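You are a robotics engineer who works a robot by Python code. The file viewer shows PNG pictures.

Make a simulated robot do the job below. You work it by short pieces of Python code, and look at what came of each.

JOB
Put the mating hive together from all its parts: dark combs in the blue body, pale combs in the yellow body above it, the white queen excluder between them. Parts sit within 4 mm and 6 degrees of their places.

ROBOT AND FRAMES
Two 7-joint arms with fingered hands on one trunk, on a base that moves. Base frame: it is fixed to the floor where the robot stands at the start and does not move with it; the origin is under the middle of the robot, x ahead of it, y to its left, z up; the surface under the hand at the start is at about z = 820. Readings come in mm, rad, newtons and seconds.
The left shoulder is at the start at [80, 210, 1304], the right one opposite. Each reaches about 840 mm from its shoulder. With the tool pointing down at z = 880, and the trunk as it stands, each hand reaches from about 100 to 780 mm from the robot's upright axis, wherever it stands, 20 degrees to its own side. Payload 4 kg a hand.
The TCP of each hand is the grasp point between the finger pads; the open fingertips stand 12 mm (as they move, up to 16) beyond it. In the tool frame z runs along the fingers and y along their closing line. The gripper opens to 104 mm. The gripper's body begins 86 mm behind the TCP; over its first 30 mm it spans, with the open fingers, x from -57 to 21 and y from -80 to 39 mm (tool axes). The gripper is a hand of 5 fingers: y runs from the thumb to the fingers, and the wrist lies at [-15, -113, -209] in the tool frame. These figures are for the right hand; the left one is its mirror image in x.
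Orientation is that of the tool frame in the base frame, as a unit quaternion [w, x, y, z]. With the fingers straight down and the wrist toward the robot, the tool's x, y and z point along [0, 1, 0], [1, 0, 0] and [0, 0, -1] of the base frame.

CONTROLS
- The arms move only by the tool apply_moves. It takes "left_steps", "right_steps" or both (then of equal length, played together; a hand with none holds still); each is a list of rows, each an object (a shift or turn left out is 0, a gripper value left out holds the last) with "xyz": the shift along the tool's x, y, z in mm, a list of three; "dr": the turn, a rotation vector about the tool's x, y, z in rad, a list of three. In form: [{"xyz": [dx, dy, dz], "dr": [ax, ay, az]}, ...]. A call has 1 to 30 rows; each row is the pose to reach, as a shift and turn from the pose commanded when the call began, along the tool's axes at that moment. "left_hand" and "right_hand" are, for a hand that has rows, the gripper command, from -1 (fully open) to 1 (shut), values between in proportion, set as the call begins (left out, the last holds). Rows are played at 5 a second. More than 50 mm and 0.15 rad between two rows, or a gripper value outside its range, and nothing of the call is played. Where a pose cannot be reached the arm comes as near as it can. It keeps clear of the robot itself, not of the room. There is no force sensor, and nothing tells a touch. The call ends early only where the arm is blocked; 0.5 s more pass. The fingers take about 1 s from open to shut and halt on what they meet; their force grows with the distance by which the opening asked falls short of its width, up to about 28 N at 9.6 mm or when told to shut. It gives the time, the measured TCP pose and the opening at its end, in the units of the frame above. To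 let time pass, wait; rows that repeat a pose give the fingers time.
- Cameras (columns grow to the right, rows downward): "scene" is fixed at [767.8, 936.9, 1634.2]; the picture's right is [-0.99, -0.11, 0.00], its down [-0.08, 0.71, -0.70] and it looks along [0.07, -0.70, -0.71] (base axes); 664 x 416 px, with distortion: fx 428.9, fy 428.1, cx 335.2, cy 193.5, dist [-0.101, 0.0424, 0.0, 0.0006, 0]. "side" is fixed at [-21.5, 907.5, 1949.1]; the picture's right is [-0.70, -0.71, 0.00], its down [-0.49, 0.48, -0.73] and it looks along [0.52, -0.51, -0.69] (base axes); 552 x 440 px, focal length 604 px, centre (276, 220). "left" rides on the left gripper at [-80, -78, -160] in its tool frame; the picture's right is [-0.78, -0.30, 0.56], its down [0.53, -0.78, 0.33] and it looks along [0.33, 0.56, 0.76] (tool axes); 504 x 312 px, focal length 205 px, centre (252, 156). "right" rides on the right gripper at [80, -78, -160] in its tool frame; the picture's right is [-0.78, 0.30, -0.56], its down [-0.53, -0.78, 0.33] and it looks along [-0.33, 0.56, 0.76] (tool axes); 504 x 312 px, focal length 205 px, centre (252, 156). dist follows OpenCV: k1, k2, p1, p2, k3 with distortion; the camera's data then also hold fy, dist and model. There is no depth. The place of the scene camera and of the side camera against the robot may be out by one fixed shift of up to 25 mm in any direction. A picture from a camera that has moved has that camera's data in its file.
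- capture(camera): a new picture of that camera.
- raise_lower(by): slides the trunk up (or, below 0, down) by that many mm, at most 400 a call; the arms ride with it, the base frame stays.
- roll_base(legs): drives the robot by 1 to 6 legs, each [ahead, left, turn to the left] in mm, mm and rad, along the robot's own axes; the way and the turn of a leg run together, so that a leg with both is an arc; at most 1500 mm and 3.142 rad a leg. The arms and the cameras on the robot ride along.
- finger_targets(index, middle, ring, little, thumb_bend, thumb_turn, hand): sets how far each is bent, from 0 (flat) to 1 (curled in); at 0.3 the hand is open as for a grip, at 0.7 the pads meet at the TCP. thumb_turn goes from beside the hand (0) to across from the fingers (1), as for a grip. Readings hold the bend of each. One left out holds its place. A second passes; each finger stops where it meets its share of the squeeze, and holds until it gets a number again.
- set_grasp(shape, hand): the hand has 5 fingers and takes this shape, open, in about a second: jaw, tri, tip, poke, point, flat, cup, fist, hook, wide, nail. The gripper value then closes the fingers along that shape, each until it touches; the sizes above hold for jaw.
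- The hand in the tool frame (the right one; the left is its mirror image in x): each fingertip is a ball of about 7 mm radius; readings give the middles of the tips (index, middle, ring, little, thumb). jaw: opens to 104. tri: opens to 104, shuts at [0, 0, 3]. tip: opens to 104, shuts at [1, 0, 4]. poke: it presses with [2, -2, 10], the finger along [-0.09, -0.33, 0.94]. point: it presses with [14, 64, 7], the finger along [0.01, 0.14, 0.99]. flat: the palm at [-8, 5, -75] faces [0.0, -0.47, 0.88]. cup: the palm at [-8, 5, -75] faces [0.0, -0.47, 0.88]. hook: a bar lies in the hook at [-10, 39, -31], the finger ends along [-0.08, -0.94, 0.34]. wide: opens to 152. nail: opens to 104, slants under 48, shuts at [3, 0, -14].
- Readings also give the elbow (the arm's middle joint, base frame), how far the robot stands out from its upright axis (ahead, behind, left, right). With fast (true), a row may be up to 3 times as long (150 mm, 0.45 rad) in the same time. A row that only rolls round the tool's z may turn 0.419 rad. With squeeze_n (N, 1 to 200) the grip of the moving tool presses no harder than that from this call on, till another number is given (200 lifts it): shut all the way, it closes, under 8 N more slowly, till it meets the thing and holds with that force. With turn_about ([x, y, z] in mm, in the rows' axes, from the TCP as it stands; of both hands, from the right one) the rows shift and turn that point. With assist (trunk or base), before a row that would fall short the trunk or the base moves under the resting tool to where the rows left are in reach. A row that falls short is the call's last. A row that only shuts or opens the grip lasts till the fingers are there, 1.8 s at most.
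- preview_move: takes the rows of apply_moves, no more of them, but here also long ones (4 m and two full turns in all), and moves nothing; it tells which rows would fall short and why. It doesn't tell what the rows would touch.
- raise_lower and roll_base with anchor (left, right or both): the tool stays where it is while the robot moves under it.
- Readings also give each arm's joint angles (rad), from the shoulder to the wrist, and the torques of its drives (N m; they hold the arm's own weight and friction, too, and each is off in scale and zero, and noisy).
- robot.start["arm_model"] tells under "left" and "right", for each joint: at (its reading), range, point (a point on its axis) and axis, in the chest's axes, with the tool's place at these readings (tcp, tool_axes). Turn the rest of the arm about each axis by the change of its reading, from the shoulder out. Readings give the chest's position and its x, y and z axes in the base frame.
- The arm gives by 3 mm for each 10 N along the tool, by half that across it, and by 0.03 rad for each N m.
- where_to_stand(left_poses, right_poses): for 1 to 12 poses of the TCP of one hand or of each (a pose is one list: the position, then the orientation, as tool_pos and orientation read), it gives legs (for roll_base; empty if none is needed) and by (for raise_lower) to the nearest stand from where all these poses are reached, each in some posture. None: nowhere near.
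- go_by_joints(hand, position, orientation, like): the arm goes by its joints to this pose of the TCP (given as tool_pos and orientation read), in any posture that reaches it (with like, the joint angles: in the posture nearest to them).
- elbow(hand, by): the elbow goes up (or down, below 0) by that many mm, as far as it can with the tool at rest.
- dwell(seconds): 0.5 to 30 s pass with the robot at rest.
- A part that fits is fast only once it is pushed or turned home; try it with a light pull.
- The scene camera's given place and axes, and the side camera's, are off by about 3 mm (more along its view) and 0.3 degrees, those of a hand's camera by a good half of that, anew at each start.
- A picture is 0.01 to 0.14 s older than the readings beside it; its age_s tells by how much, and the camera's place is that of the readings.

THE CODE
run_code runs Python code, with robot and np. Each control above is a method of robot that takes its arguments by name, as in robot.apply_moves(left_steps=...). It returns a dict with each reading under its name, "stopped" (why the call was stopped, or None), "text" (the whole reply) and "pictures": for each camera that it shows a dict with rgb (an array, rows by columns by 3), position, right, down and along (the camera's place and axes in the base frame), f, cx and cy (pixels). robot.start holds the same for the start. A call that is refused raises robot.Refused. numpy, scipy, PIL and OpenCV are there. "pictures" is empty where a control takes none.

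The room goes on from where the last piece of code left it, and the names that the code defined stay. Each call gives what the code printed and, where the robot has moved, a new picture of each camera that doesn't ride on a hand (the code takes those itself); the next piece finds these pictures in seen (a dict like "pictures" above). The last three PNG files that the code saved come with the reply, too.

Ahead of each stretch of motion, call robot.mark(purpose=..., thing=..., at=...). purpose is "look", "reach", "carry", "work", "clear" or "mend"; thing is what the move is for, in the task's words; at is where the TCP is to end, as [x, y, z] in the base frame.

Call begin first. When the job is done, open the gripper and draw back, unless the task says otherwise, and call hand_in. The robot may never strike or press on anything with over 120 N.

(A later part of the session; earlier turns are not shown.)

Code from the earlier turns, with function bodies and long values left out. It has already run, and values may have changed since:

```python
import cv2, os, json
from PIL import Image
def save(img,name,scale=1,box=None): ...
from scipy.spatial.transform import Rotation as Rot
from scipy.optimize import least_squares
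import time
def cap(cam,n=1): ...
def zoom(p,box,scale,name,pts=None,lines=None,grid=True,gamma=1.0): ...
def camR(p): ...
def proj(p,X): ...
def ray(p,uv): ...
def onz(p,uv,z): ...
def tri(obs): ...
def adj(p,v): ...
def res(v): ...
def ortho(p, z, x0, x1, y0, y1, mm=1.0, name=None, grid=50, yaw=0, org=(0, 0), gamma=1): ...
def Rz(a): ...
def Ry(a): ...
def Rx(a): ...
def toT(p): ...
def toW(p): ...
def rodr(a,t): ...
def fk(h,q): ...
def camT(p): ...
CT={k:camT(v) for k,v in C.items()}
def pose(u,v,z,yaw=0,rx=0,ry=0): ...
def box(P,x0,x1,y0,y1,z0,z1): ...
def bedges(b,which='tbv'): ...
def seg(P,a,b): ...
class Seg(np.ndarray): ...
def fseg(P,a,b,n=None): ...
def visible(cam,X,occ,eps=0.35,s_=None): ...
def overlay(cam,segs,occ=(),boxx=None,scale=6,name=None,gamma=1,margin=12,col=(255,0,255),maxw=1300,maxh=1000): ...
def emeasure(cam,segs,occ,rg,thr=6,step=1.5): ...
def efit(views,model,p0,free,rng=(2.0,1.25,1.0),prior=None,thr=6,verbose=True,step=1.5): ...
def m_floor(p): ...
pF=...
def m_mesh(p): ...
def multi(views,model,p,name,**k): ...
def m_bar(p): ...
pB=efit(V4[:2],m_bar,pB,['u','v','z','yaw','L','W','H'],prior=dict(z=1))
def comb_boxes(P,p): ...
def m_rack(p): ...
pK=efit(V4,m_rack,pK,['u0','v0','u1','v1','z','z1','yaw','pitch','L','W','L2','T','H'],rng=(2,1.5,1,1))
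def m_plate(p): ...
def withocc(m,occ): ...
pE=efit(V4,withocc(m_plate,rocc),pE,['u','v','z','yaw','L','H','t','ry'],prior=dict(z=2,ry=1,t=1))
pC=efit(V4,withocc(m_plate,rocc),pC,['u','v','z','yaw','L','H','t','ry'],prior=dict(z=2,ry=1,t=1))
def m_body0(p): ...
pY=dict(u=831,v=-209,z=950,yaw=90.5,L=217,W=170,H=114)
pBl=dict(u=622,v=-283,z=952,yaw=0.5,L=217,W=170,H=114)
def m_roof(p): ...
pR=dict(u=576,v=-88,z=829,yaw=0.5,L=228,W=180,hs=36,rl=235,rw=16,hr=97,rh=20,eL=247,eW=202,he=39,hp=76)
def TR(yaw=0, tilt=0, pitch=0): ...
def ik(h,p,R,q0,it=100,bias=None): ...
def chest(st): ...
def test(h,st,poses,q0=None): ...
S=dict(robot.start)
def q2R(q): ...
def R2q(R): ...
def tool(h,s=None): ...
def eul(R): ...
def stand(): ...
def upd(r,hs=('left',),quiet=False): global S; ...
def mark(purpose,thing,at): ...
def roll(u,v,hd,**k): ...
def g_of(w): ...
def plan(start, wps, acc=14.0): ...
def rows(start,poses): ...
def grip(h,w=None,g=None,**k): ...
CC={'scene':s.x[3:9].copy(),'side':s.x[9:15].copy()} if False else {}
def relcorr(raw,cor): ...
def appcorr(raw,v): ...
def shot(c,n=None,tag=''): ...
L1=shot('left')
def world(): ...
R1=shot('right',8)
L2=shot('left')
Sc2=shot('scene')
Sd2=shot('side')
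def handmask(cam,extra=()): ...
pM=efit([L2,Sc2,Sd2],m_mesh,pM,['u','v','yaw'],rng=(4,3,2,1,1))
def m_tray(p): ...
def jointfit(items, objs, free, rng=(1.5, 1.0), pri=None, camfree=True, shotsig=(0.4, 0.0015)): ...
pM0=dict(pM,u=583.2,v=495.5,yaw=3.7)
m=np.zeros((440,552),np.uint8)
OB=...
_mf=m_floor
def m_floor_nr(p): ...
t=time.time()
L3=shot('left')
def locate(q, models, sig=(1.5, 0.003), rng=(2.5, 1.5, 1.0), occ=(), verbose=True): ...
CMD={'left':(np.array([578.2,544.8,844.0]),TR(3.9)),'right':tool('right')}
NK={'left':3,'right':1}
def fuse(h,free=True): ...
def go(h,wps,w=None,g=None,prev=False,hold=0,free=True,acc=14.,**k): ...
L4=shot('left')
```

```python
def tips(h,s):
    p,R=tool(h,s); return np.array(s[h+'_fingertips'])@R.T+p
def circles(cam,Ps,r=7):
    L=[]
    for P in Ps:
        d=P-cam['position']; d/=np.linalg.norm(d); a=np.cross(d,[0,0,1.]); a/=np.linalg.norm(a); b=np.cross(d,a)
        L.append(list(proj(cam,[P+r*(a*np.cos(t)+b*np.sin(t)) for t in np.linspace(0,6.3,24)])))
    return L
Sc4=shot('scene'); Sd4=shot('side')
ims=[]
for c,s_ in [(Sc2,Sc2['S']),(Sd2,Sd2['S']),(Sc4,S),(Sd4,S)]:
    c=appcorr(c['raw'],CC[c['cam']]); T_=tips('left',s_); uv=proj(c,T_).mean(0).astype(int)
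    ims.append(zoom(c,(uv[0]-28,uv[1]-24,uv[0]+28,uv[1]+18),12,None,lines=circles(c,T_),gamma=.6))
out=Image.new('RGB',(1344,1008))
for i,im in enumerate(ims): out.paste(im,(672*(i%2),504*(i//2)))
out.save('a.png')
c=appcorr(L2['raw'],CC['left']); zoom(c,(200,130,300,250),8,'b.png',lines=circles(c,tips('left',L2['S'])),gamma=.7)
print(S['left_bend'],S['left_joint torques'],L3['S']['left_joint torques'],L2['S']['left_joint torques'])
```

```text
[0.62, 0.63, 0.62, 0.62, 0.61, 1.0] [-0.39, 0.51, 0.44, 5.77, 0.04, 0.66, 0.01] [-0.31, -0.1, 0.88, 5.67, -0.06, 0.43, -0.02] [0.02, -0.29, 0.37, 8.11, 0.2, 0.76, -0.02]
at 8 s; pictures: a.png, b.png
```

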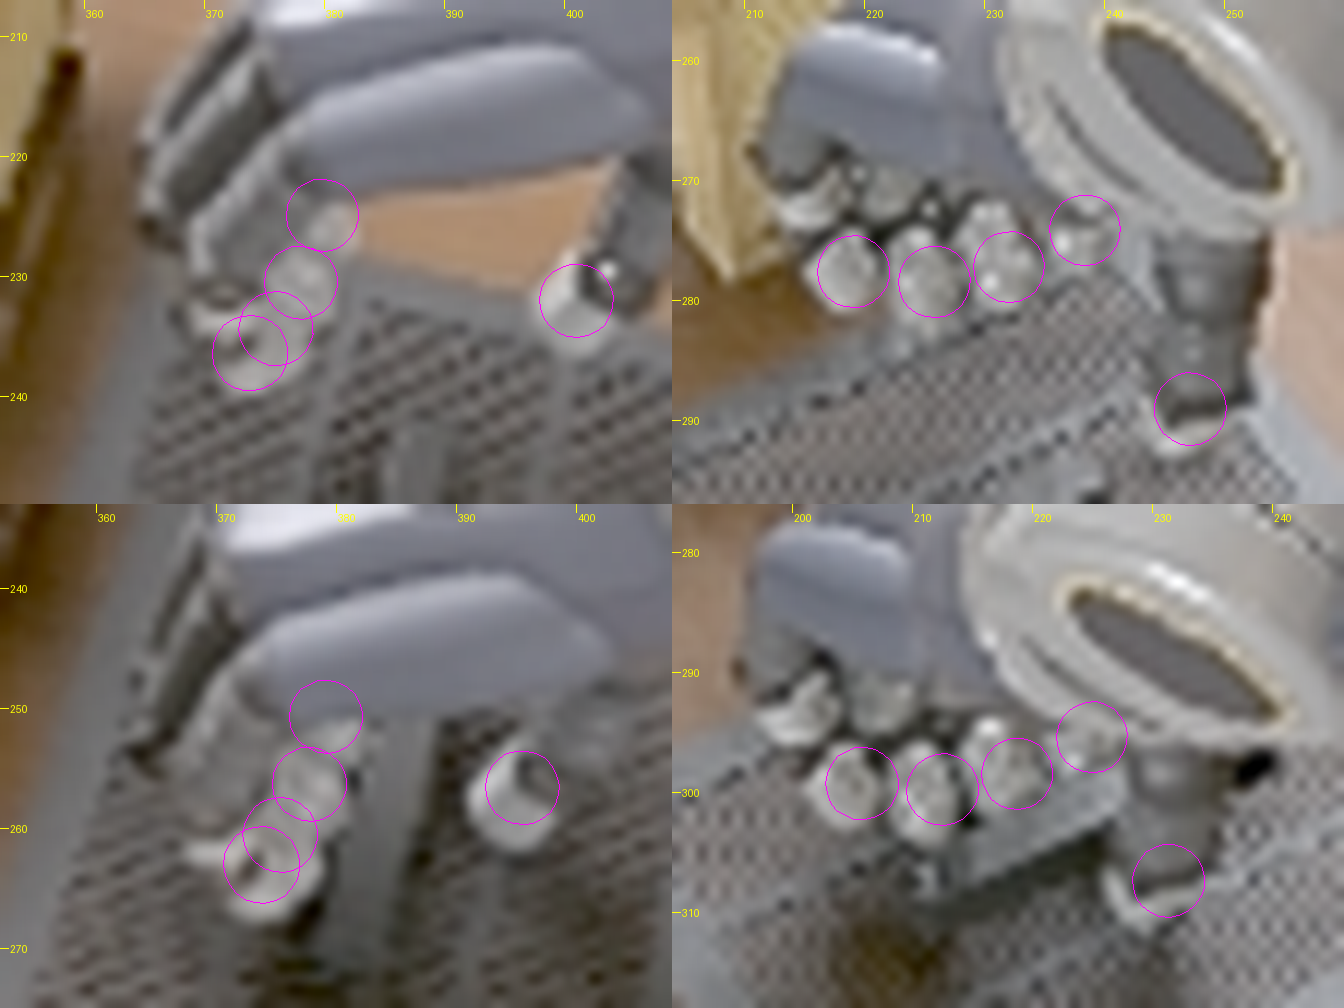

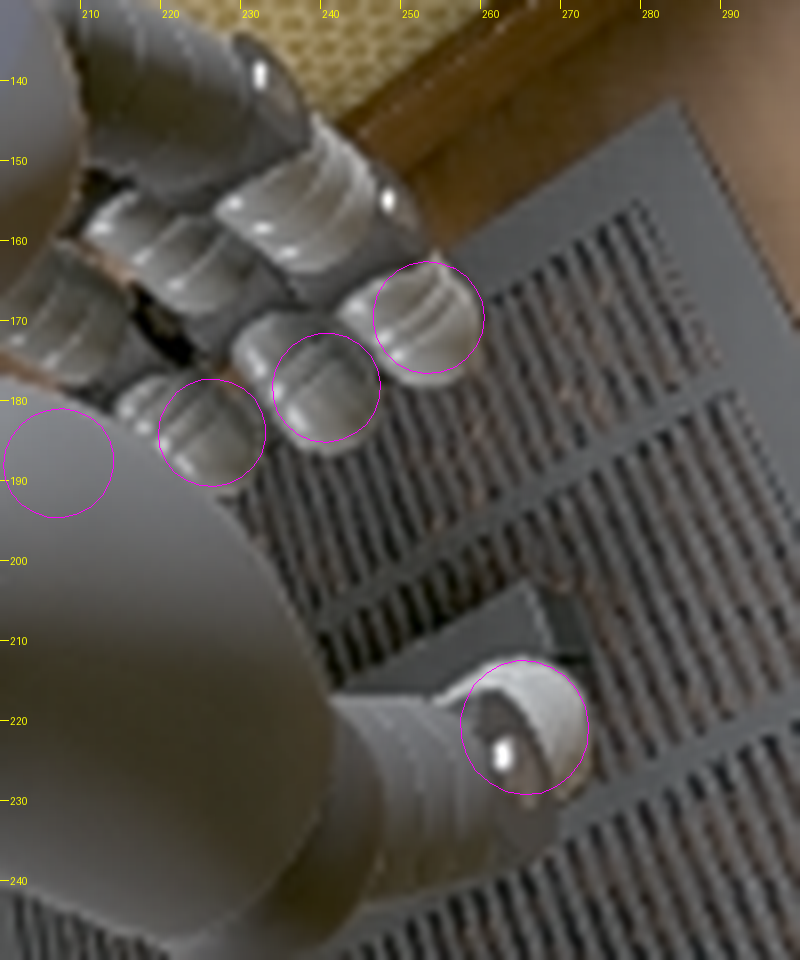

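```python
mark('mend','mesh floor',(578,544.5,847))
r=go('left',[(CMD['left'][0]+[0,0,3.2],CMD['left'][1],6)],g=1,hold=3,free=False)
print(S['left_fingertips'],S['left_joint torques'])
L5=shot('left'); L5['mask']=handmask('left')
overlay(L5,*m_mesh(pM),boxx=(150,60,450,312),scale=4,name='a.png',gamma=.7)
```

```text
t=9.7 left [579.8 544.3 846.1] ypr [3.93, -0.16, 0.02] w 6.0 elbow [ 203.   399.2 1043.6] chest z 1303.5
[[-7.3, 10.4, 4.2], [10.5, 8.9, 4.2], [27.6, 7.6, -0.2], [42.9, 6.8, -11.7], [-1.0, -10.5, 1.8]] [-0.08, 0.27, 0.96, 8.07, 0.3, 0.68, -0.03]
at 10 s; pictures: scene, side, a.png
```

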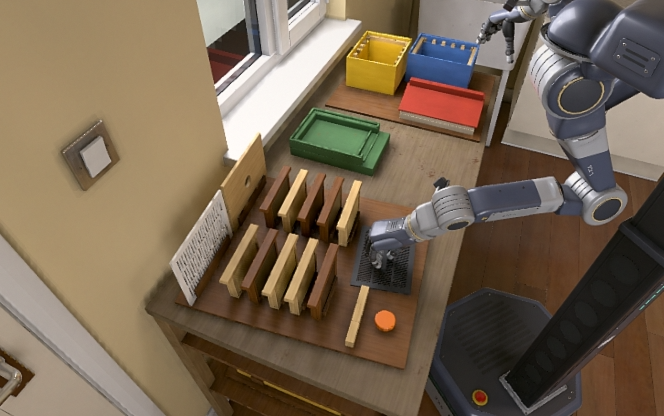

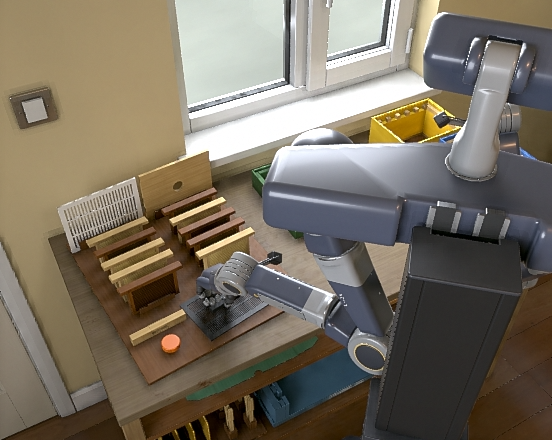

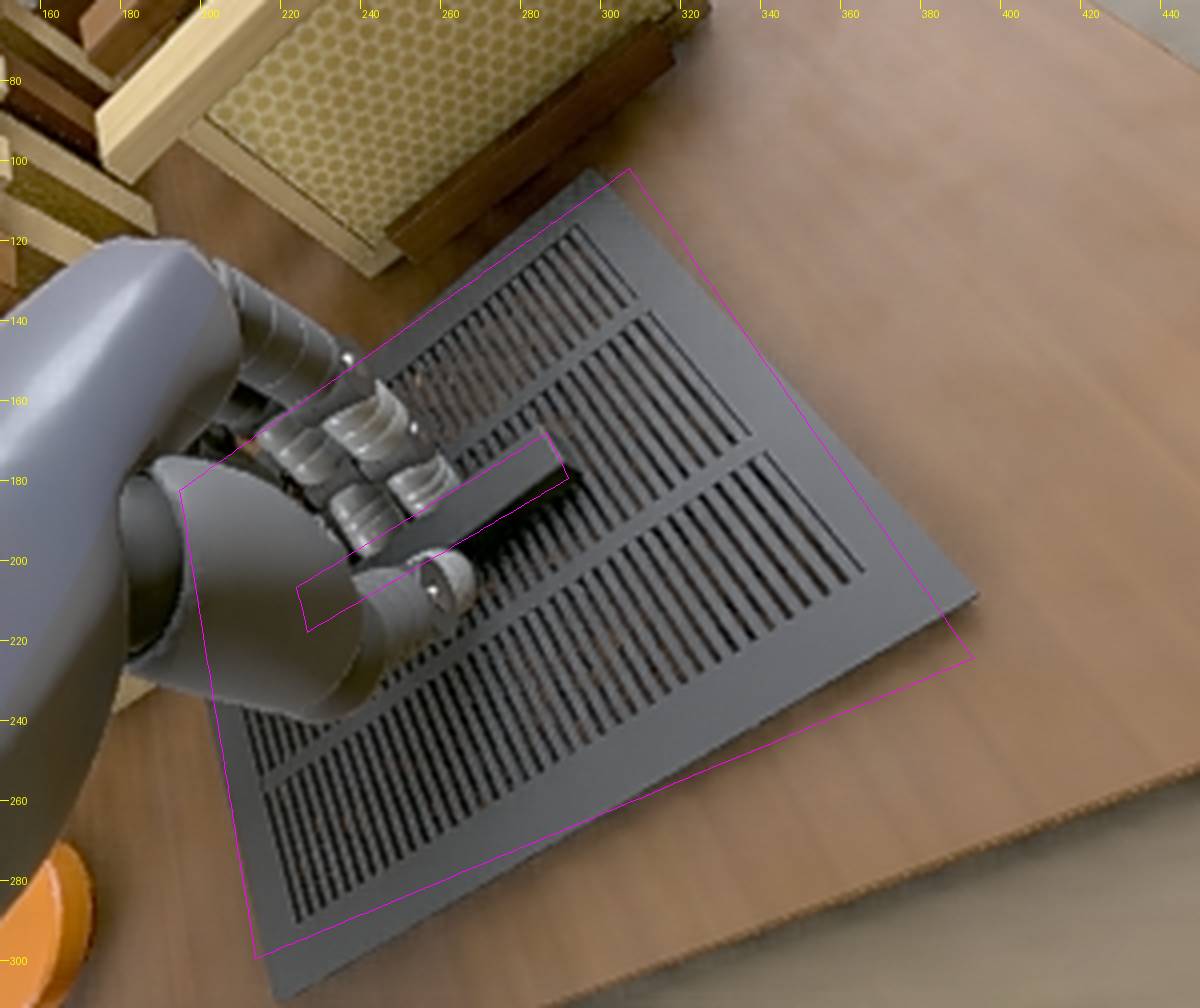

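```python
DZ=3.0   # things lie this much higher for the robot than the pictures' model says
locate(L5,[m_rack(pK)],occ=[])
print(onz(L5,(297.5,102),830.3),onz(L5,(395,208.5),830.3),onz(L5,(219.5,310),830.3))
pMh=dict(pM,yaw=10,rx=0,ry=0,u=579,v=545)
pMh=efit([L5],m_mesh,pMh,['u','v','yaw'],rng=(4,3,2))
pMh=efit([L5],m_mesh,pMh,['u','v','yaw','z','rx','ry'],rng=(1.5,1),prior=dict(z=1.5,rx=2,ry=2))
overlay(L5,*m_mesh(pMh),boxx=(150,60,450,312),scale=4,name='a.png',gamma=.7)
def PO(p): return pose(p['u'],p['v'],p['z'],p['yaw'],p.get('rx',0),p.get('ry',0))
def rel(T,P): return (T[1].T@(P[0]-T[0]),T[1].T@P[1])
def mul(T,H): return (T[0]+T[1]@H[0],T[1]@H[1])
def inv(H): return (-H[1].T@H[0],H[1].T)
def toP(p,P):
    a=Rot.from_matrix(P[1]).as_euler('ZYX',degrees=True); return dict(p,u=P[0][0],v=P[0][1],z=P[0][2],yaw=a[0],ry=a[1],rx=a[2])
Hm=rel(L5['tool'],PO(pMh)); print(Hm[0])
Tm=mul(pose(836.6+4.2,201.9,900,-90.15),inv(Hm)); print(Tm[0],eul(Tm[1]))
```

```text
located tool [581.7 544.7 845.1] [4.05, -0.17, 0.14] read [579.8 544.3 846.1] [3.93, -0.16, 0.02] n 1331 med 0.11
[659.5 473.5 830.3] [529.2 449.4 830.3] [499.1 620.7 830.3]
{'u': 579.55, 'v': 545.74, 'yaw': 10.2} [(297, 0.08)]
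{'u': 579.53, 'v': 545.67, 'yaw': 10.3, 'z': 830.56, 'rx': 0.75, 'ry': -0.02} [(281, 0.06)]
[ 1.1 -2.1 14.5]
[839.6 200.  914.5] [-96.39, -0.23, -0.61]
at 10 s; pictures: a.png
```

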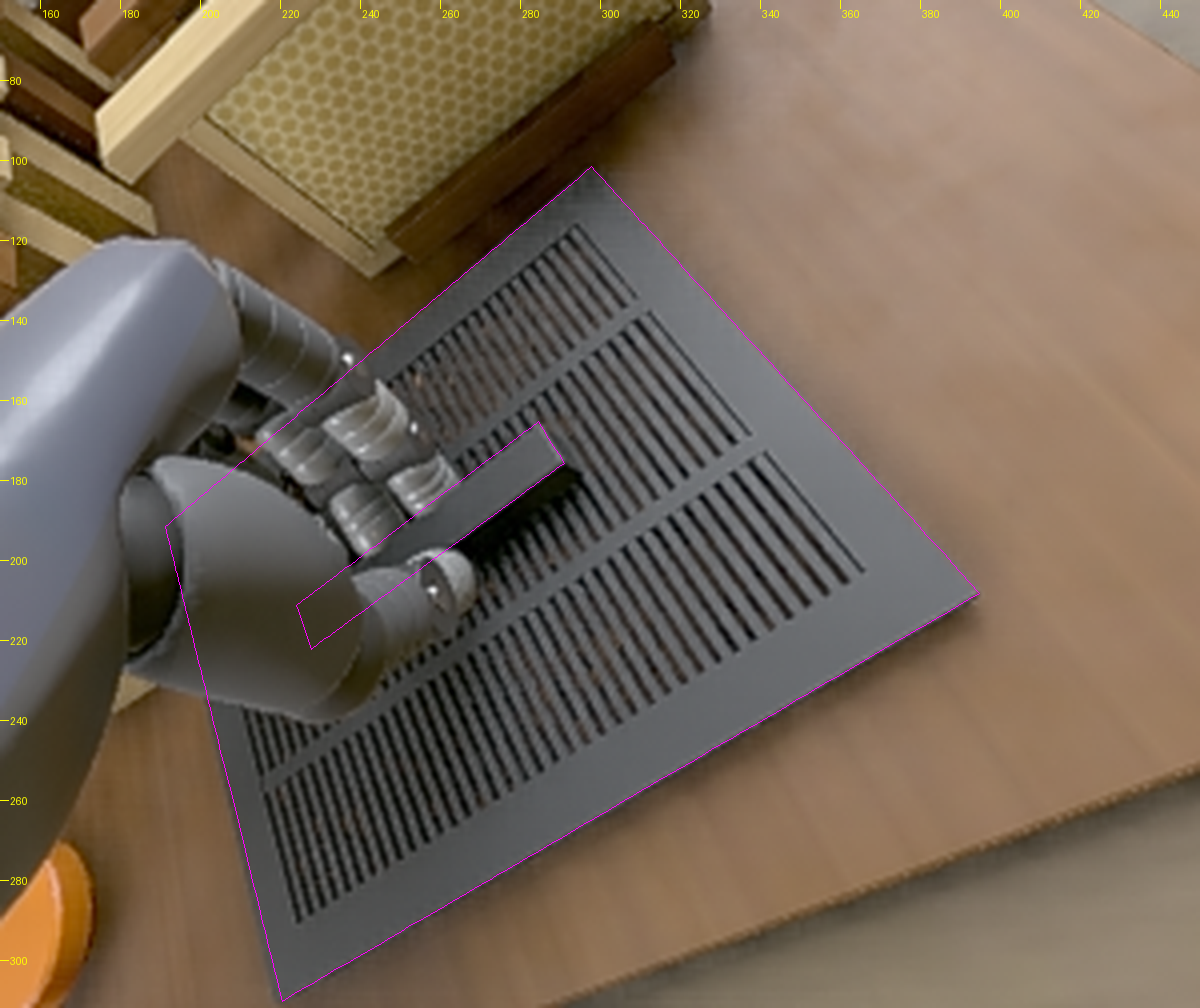

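```python
Tm=mul(pose(840.3,201.9,889,-90.15),inv(Hm)); Tm=(Tm[0],TR(-96.4))
mark('carry','mesh floor',Tm[0]-[0,0,37])
c=CMD['left'][0]
r=go('left',[(c+[0,0,75],TR(3.9),30,50),((640,380,950),TR(-35),42,90),((Tm[0][0]-10,Tm[0][1]+5,940),TR(-94),42,35),(Tm[0],Tm[1],20)])
print(CMD['left'][0],S['left_joint angles'])
L6=shot('left'); L6['mask']=handmask('left'); Sc6=shot('scene')
pMh=toP(pMh,mul(tool('left'),Hm))
def cat(*Ms): return sum([list(m[0]) for m in Ms],[]),sum([list(m[1]) for m in Ms],[])
overlay(L6,*cat(m_mesh(pMh),m_floor(pF)),boxx=(130,40,480,312),scale=3.8,name='a.png',gamma=.7)
overlay(Sc6,*cat(m_mesh(pMh),m_floor(pF)),name='b.png',gamma=.7)
```

```text
t=14.5 left [840.2 202.1 904.6] ypr [-96.45, -0.16, -0.2] w 6.5 elbow [ 577.9  403.7 1122.3] chest z 1303.4
[839.4 200.5 903.8] [0.525, 0.976, -0.168, 0.522, 0.785, -1.398, -1.47]
at 15 s; pictures: scene, side, a.png, b.png
```

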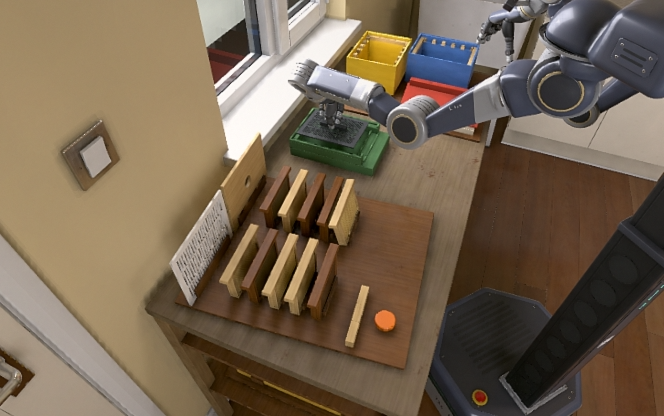

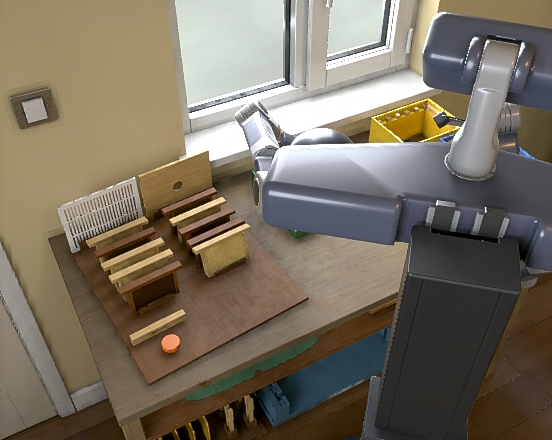

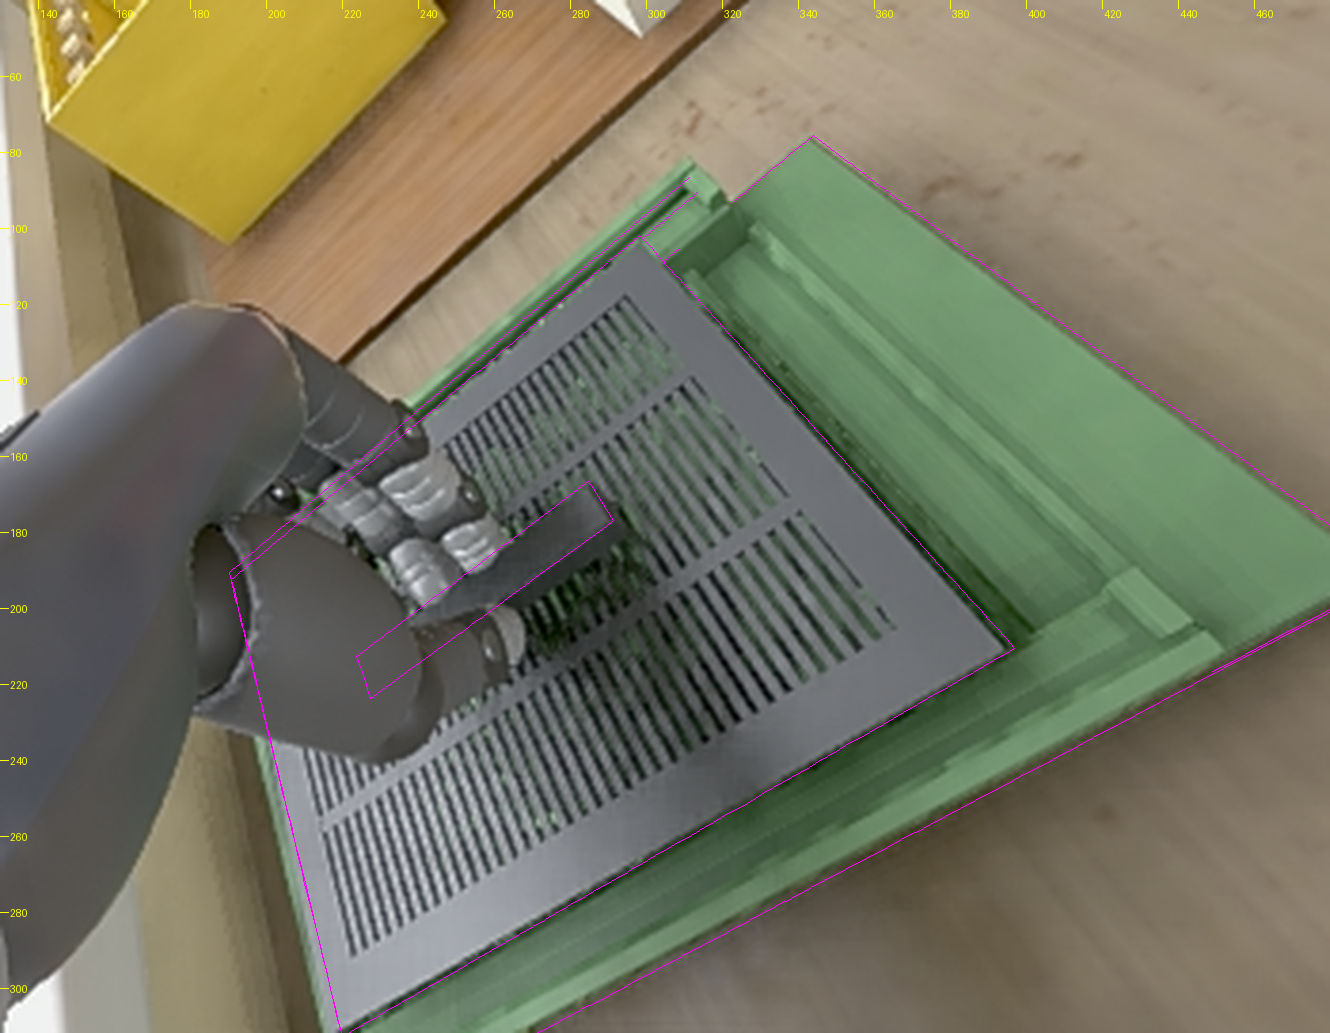

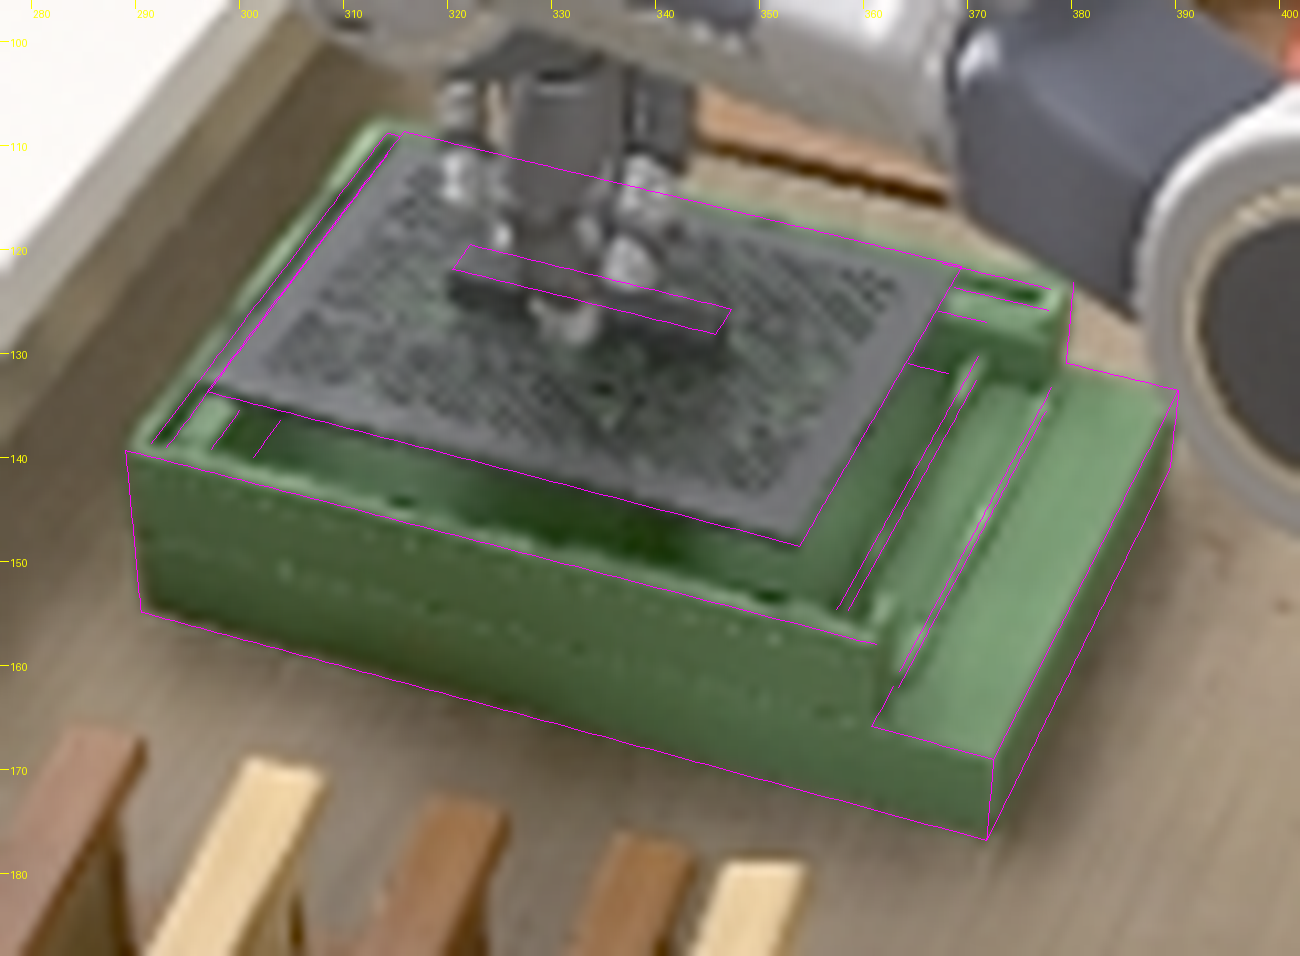

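```python
Sd6=shot('side')
overlay(Sc6,*m_rack(pK),boxx=(240,150,380,260),scale=9,name='a.png')
overlay(Sd6,*m_rack(pK),boxx=(150,180,270,290),scale=9,name='b.png')
P=plan((np.array([578.2,544.8,847.2]),TR(3.9)),[(np.array([578.2,544.8,922.2]),TR(3.9),30,50),((640,380,950),TR(-35),42,90),((Tm[0][0]-10,Tm[0][1]+5,940),TR(-94),42,35),(Tm[0],Tm[1],20)])
for T_ in P[:12]:
    Pm=mul(T_,Hm); cs=[Pm[0]+Pm[1]@[66,y,-3] for y in(-86,86)]; print(T_[0],eul(T_[1])[0],cs[0],cs[1])
```

```text
[578.2 544.8 856.5] 3.9 [656.1 472.8 837.9] [625.8 642.1 839.8]
[578.3 544.6 878.6] 3.86 [656.1 472.5 860. ] [626.  641.9 861.9]
[581.1 537.1 908.7] 2.09 [656.7 462.6 890.1] [631.8 632.8 892. ]
[590.6 511.8 927.6] -3.9 [658.  429.8 909. ] [651.  601.7 910.9]
[601.7 482.2 932.8] -10.87 [658.7 392.7 914.1] [672.5 564.1 916. ]
[612.8 452.6 937.7] -17.86 [658.4 356.8 919.1] [693.1 525.3 921. ]
[624.6 423.7 942.3] -24.84 [658.3 323.  923.7] [713.2 486.  925.6]
[639.  396.6 945.5] -31.82 [660.2 292.6 926.9] [734.4 447.8 928.8]
[655.8 371.6 947.4] -38.8 [664.2 265.8 928.7] [756.8 410.7 930.6]
[675.2 348.5 947.8] -45.78 [670.7 242.5 929.2] [780.2 375.1 931.1]
[696.9 327.3 947. ] -52.76 [679.6 222.6 928.4] [804.4 341.  930.2]
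[719.3 306.6 945.8] -59.74 [689.4 204.8 927.2] [827.6 307.1 929.1]
at 15 s; pictures: a.png, b.png
```

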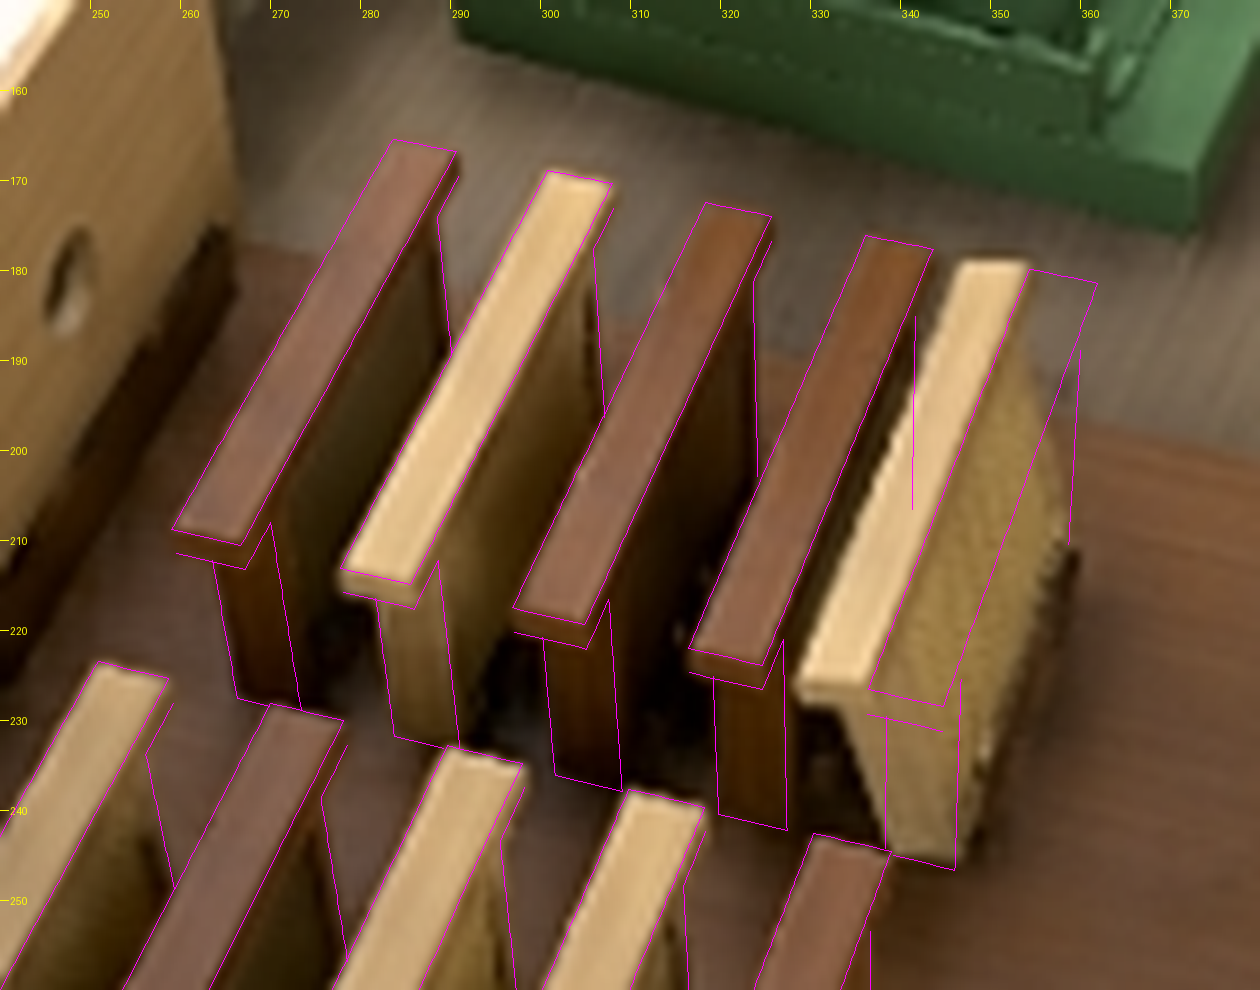

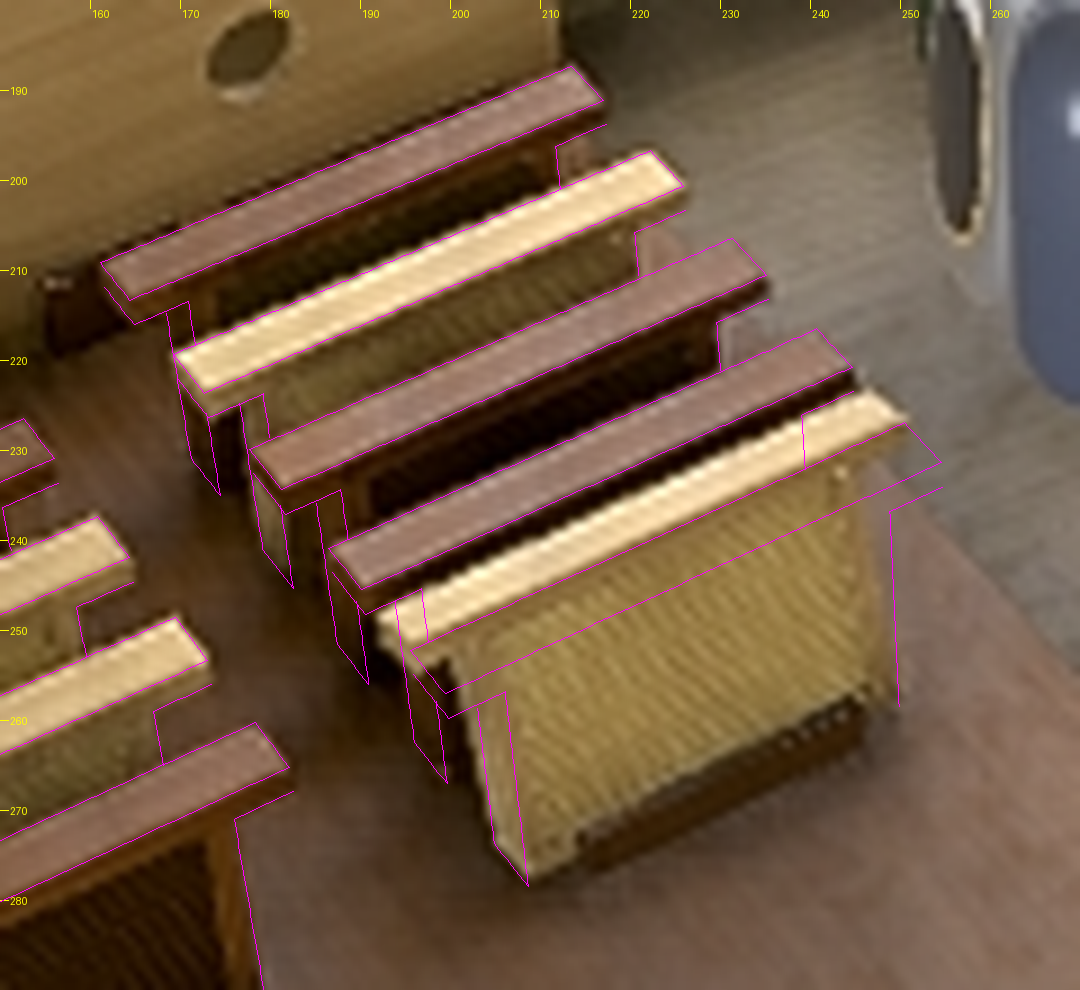

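```python
L6=shot('left',16); L6['mask']=handmask('left')
def stretch(q,lo=None,hi=None,box=None):
    q=dict(q); a=q['rgb']; b=a[box[1]:box[3],box[0]:box[2]] if box else a
    lo=np.percentile(b,1) if lo is None else lo; hi=np.percentile(b,99.5) if hi is None else hi
    q['rgb']=np.clip((a-lo)/(hi-lo)*255,0,255); return q
zoom(stretch(L6,20,175),(270,60,490,260),6,'a.png')
def m_floor_all(p):
    s_,occ=m_floor(p); P=pose(p['u'],p['v'],0,p['yaw']); L,W=p['L']/2,p['W']/2; I=p['iw']/2; rt=p['rt']
    return bedges(occ[4],'t')+bedges(occ[5],'t')+bedges(occ[6],'t')+bedges(occ[1],'t')+bedges(occ[2],'t')+bedges(occ[7],'tb')+bedges(occ[8],'tb')+bedges(occ[0],'t'),occ
overlay(stretch(L6,20,175),*cat(m_floor_all(pF),([],m_mesh(pMh)[1])),boxx=(270,60,490,260),scale=6,name='b.png')
```

```text
at 15 s; pictures: a.png, b.png
```

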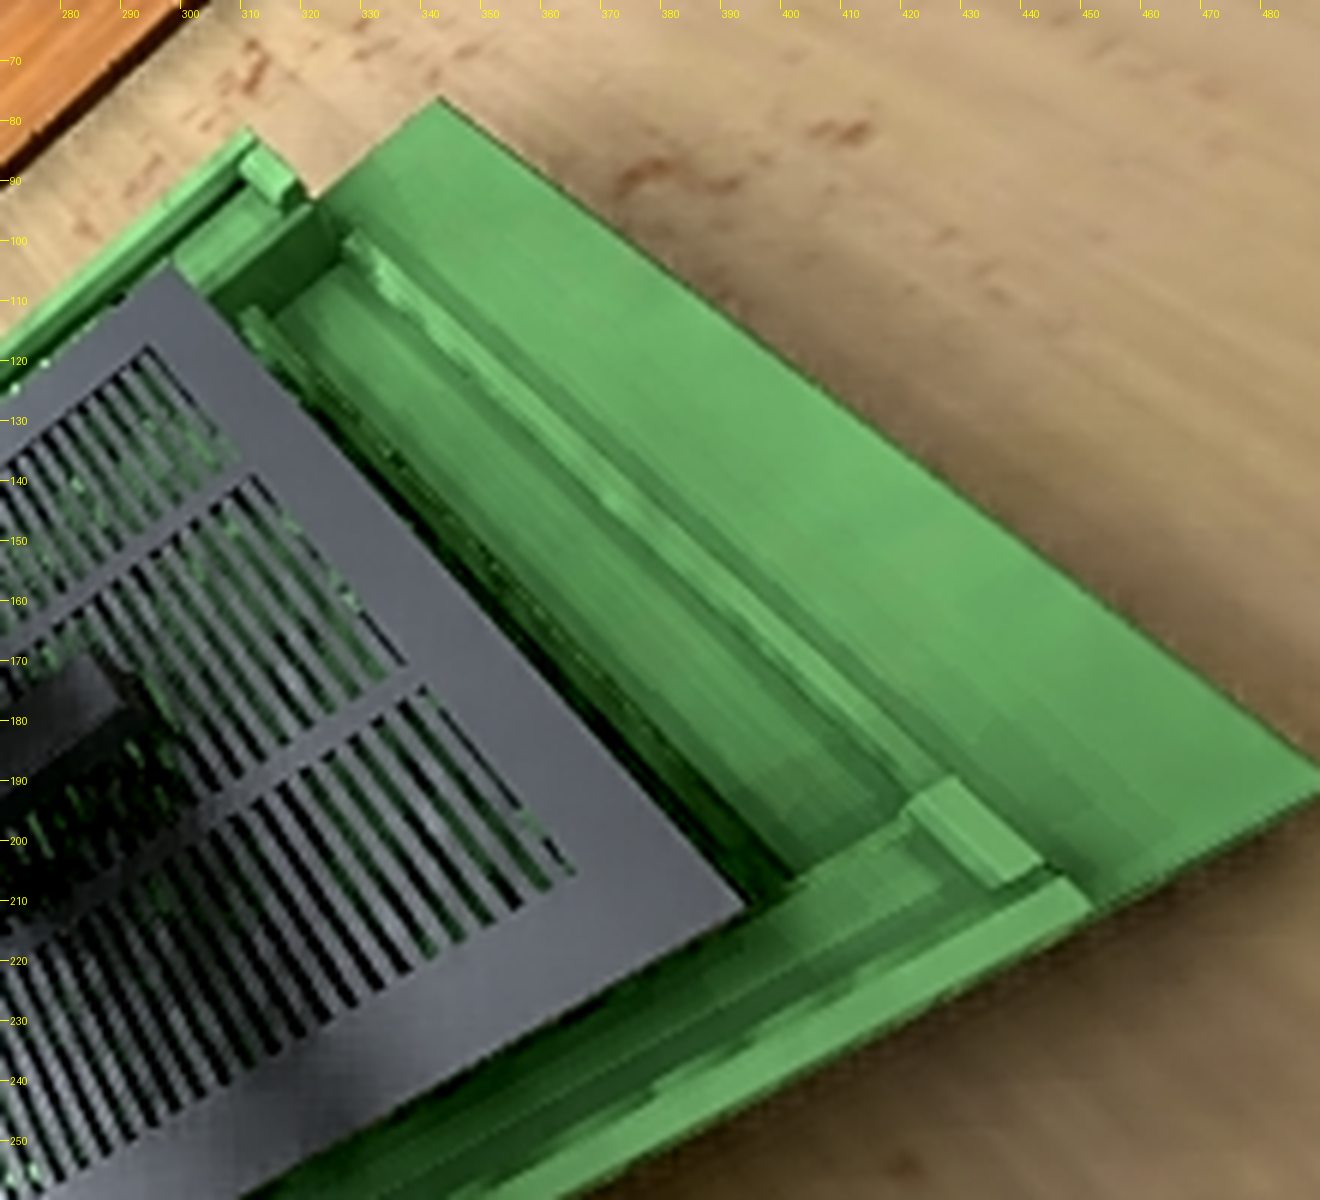

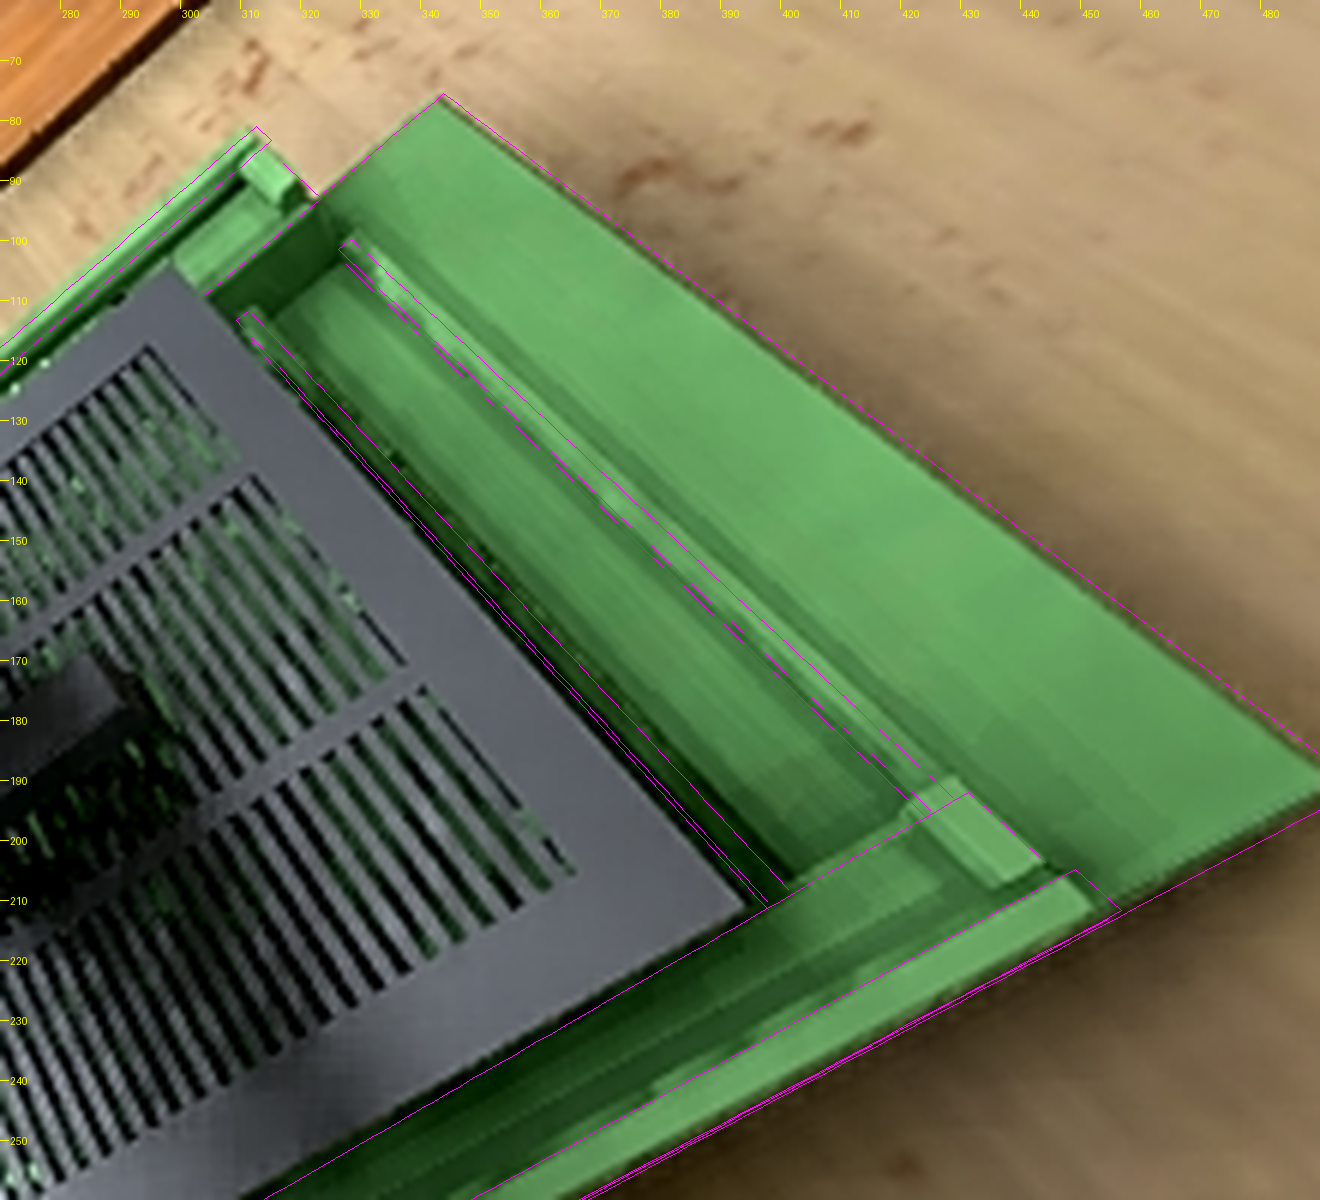

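```python
def m_floor_top(p):
    s_,occ=m_floor(p); P=pose(p['u'],p['v'],0,p['yaw']); L,W=p['L']/2,p['W']/2; I=p['iw']/2; zt,zs,zb=p['zt'],p['zs'],p['zb']; N=-L-p['land']
    E=[((-L+4,W,zt),(L,W,zt)),((-L+4,-W,zt),(L,-W,zt)),((L,-W,zt),(L,W,zt)),((N,-W,zb),(N,W,zb)),((N,W,zb),(-L,W,zb)),((N,-W,zb),(-L,-W,zb)),((-L+8,-I,zs),(p['xf'],-I,zs)),((-L+8,I,zs),(-L+25,I,zs)),((-L+5,-I,zb),(-L+20,-I,zb))]
    return [fseg(P,*e) for e in E],occ
mocc=m_mesh(pMh)[1]
locate(L6,[m_floor_top(pF),m_body0(pY)],occ=mocc,sig=(1.5,0.002))
pMh=toP(pMh,mul(L6['tool'],Hm))
pMh=efit([L6,Sc6],m_mesh,pMh,['u','v','yaw','z','rx','ry'],rng=(2,1.5,1),prior=dict(z=1.5,rx=2,ry=2))
q=efit([L6],m_mesh,pMh,['u','v','yaw','z','rx','ry'],rng=(1.5,1),prior=dict(z=1.5,rx=2,ry=2))
q=efit([Sc6],m_mesh,pMh,['u','v','yaw'],rng=(1.5,1))
overlay(stretch(L6,20,175),*cat(m_floor_top(pF),m_mesh(pMh)),boxx=(160,60,504,312),scale=4,name='a.png')
```

```text
located tool [839.  203.3 905.3] [-96.44, -0.07, -0.31] read [840.2 202.1 904.6] [-96.45, -0.16, -0.2] n 605 med 0.13
{'u': 841.47, 'v': 204.69, 'yaw': -90.53, 'z': 891.53, 'rx': 0.08, 'ry': 1.53} [(299, 0.09), (122, 0.15)]
{'u': 841.48, 'v': 204.72, 'yaw': -90.54, 'z': 891.6, 'rx': 0.0, 'ry': 1.69} [(301, 0.09)]
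{'u': 841.44, 'v': 204.86, 'yaw': -90.49} [(120, 0.12)]
at 15 s; pictures: a.png
```

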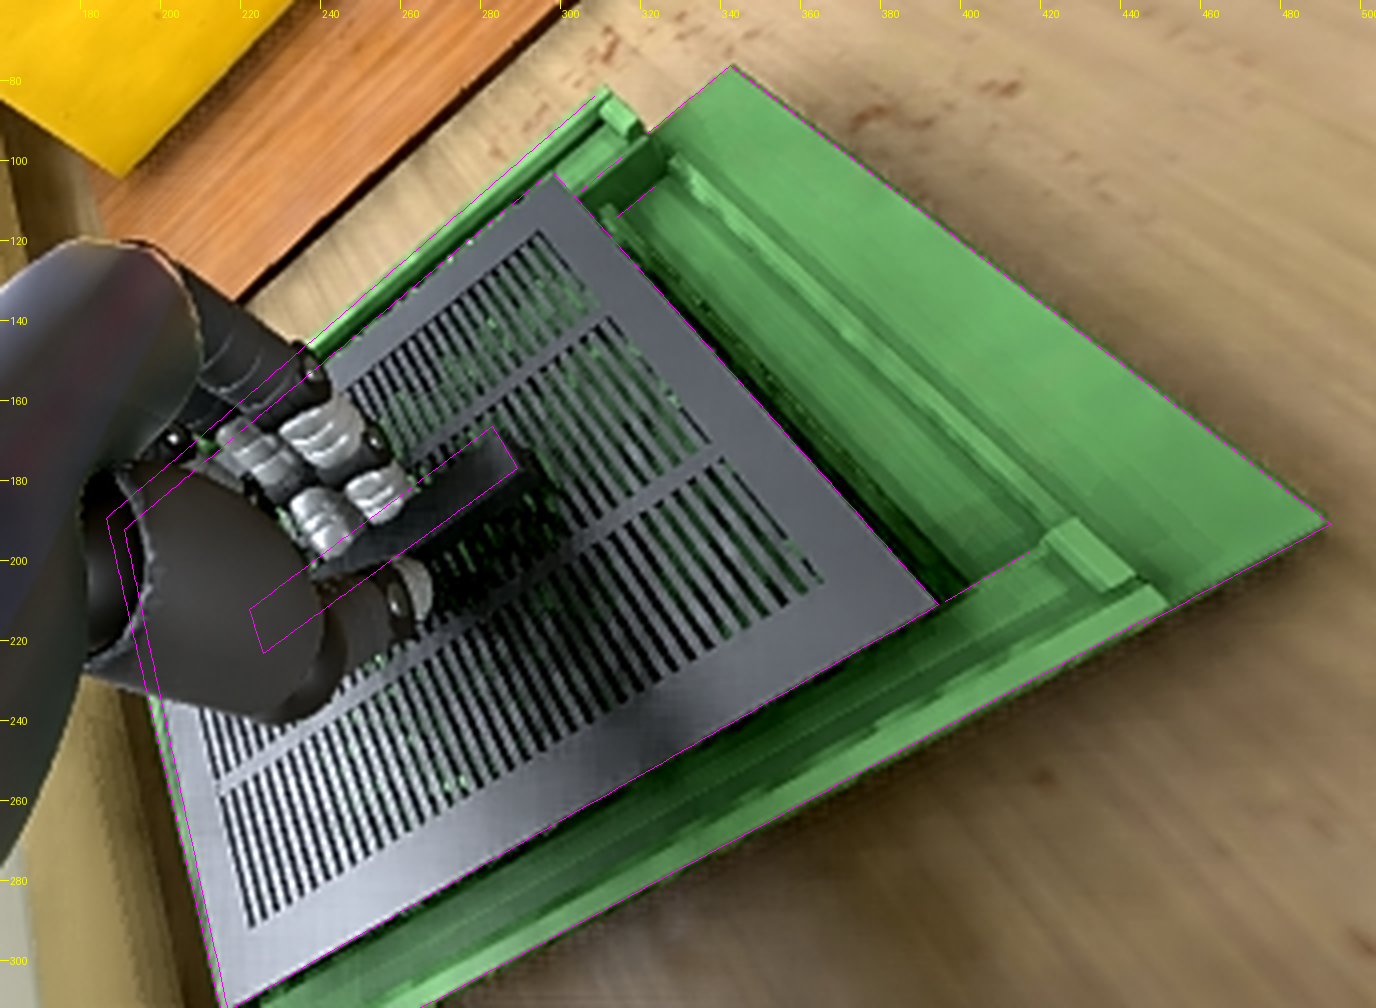

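```python
def carry_to(h,Pnow,Pt):
    return mul(Pt,rel(Pnow,CMD[h]))
Pn=PO(pMh); Hc=rel(CMD['left'],Pn); Hm=rel(L6['tool'],Pn)
def Tfor(Pt,H): return mul(Pt,inv(H))
a=Tfor(pose(840.3,201.9,880,-90.15),Hc); b=Tfor(pose(840.3,201.9,864,-90.15),Hc)
mark('carry','mesh floor',b[0]-[0,0,12])
r=go('left',[(*a,10,4),(*b,7)],free=False)
print(CMD['left'][0],S['left_joint torques'],L6['S']['left_joint torques'])
L7=shot('left'); L7['mask']=handmask('left'); Sc7=shot('scene')
pMh=toP(pMh,mul(tool('left'),Hm))
locate(L7,[m_floor_top(pF),m_body0(pY)],occ=m_mesh(pMh)[1],sig=(1.5,0.002))
pMh=toP(pMh,mul(L7['tool'],Hm))
pMh=efit([L7],withocc(m_mesh,m_floor(pF)[1]),pMh,['u','v','yaw','z','rx','ry'],rng=(2,1.5,1),prior=dict(z=1.5,rx=2,ry=2))
overlay(stretch(L7,20,175),*cat(m_floor_top(pF),m_mesh(pMh)),boxx=(160,40,504,312),scale=3.8,name='a.png')
```

```text
t=15.7 left [839.1 196.8 873.4] ypr [-95.86, -1.37, 0.14] w 5.9 elbow [ 575.3  400.7 1119. ] chest z 1303.4
[838.3 198.  876.4] [-0.89, 15.16, 1.75, 7.49, 0.79, 0.26, 0.0] [0.14, 14.63, 1.39, 7.33, 0.59, 0.08, 0.04]
located tool [838.1 198.7 874.9] [-95.78, -1.41, 0.03] read [839.1 196.8 873.4] [-95.86, -1.37, 0.14] n 627 med 0.15
{'u': 839.47, 'v': 200.35, 'yaw': -90.02, 'z': 860.7, 'rx': 1.18, 'ry': 0.19} [(282, 0.06)]
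at 16 s; pictures: scene, side, a.png
```

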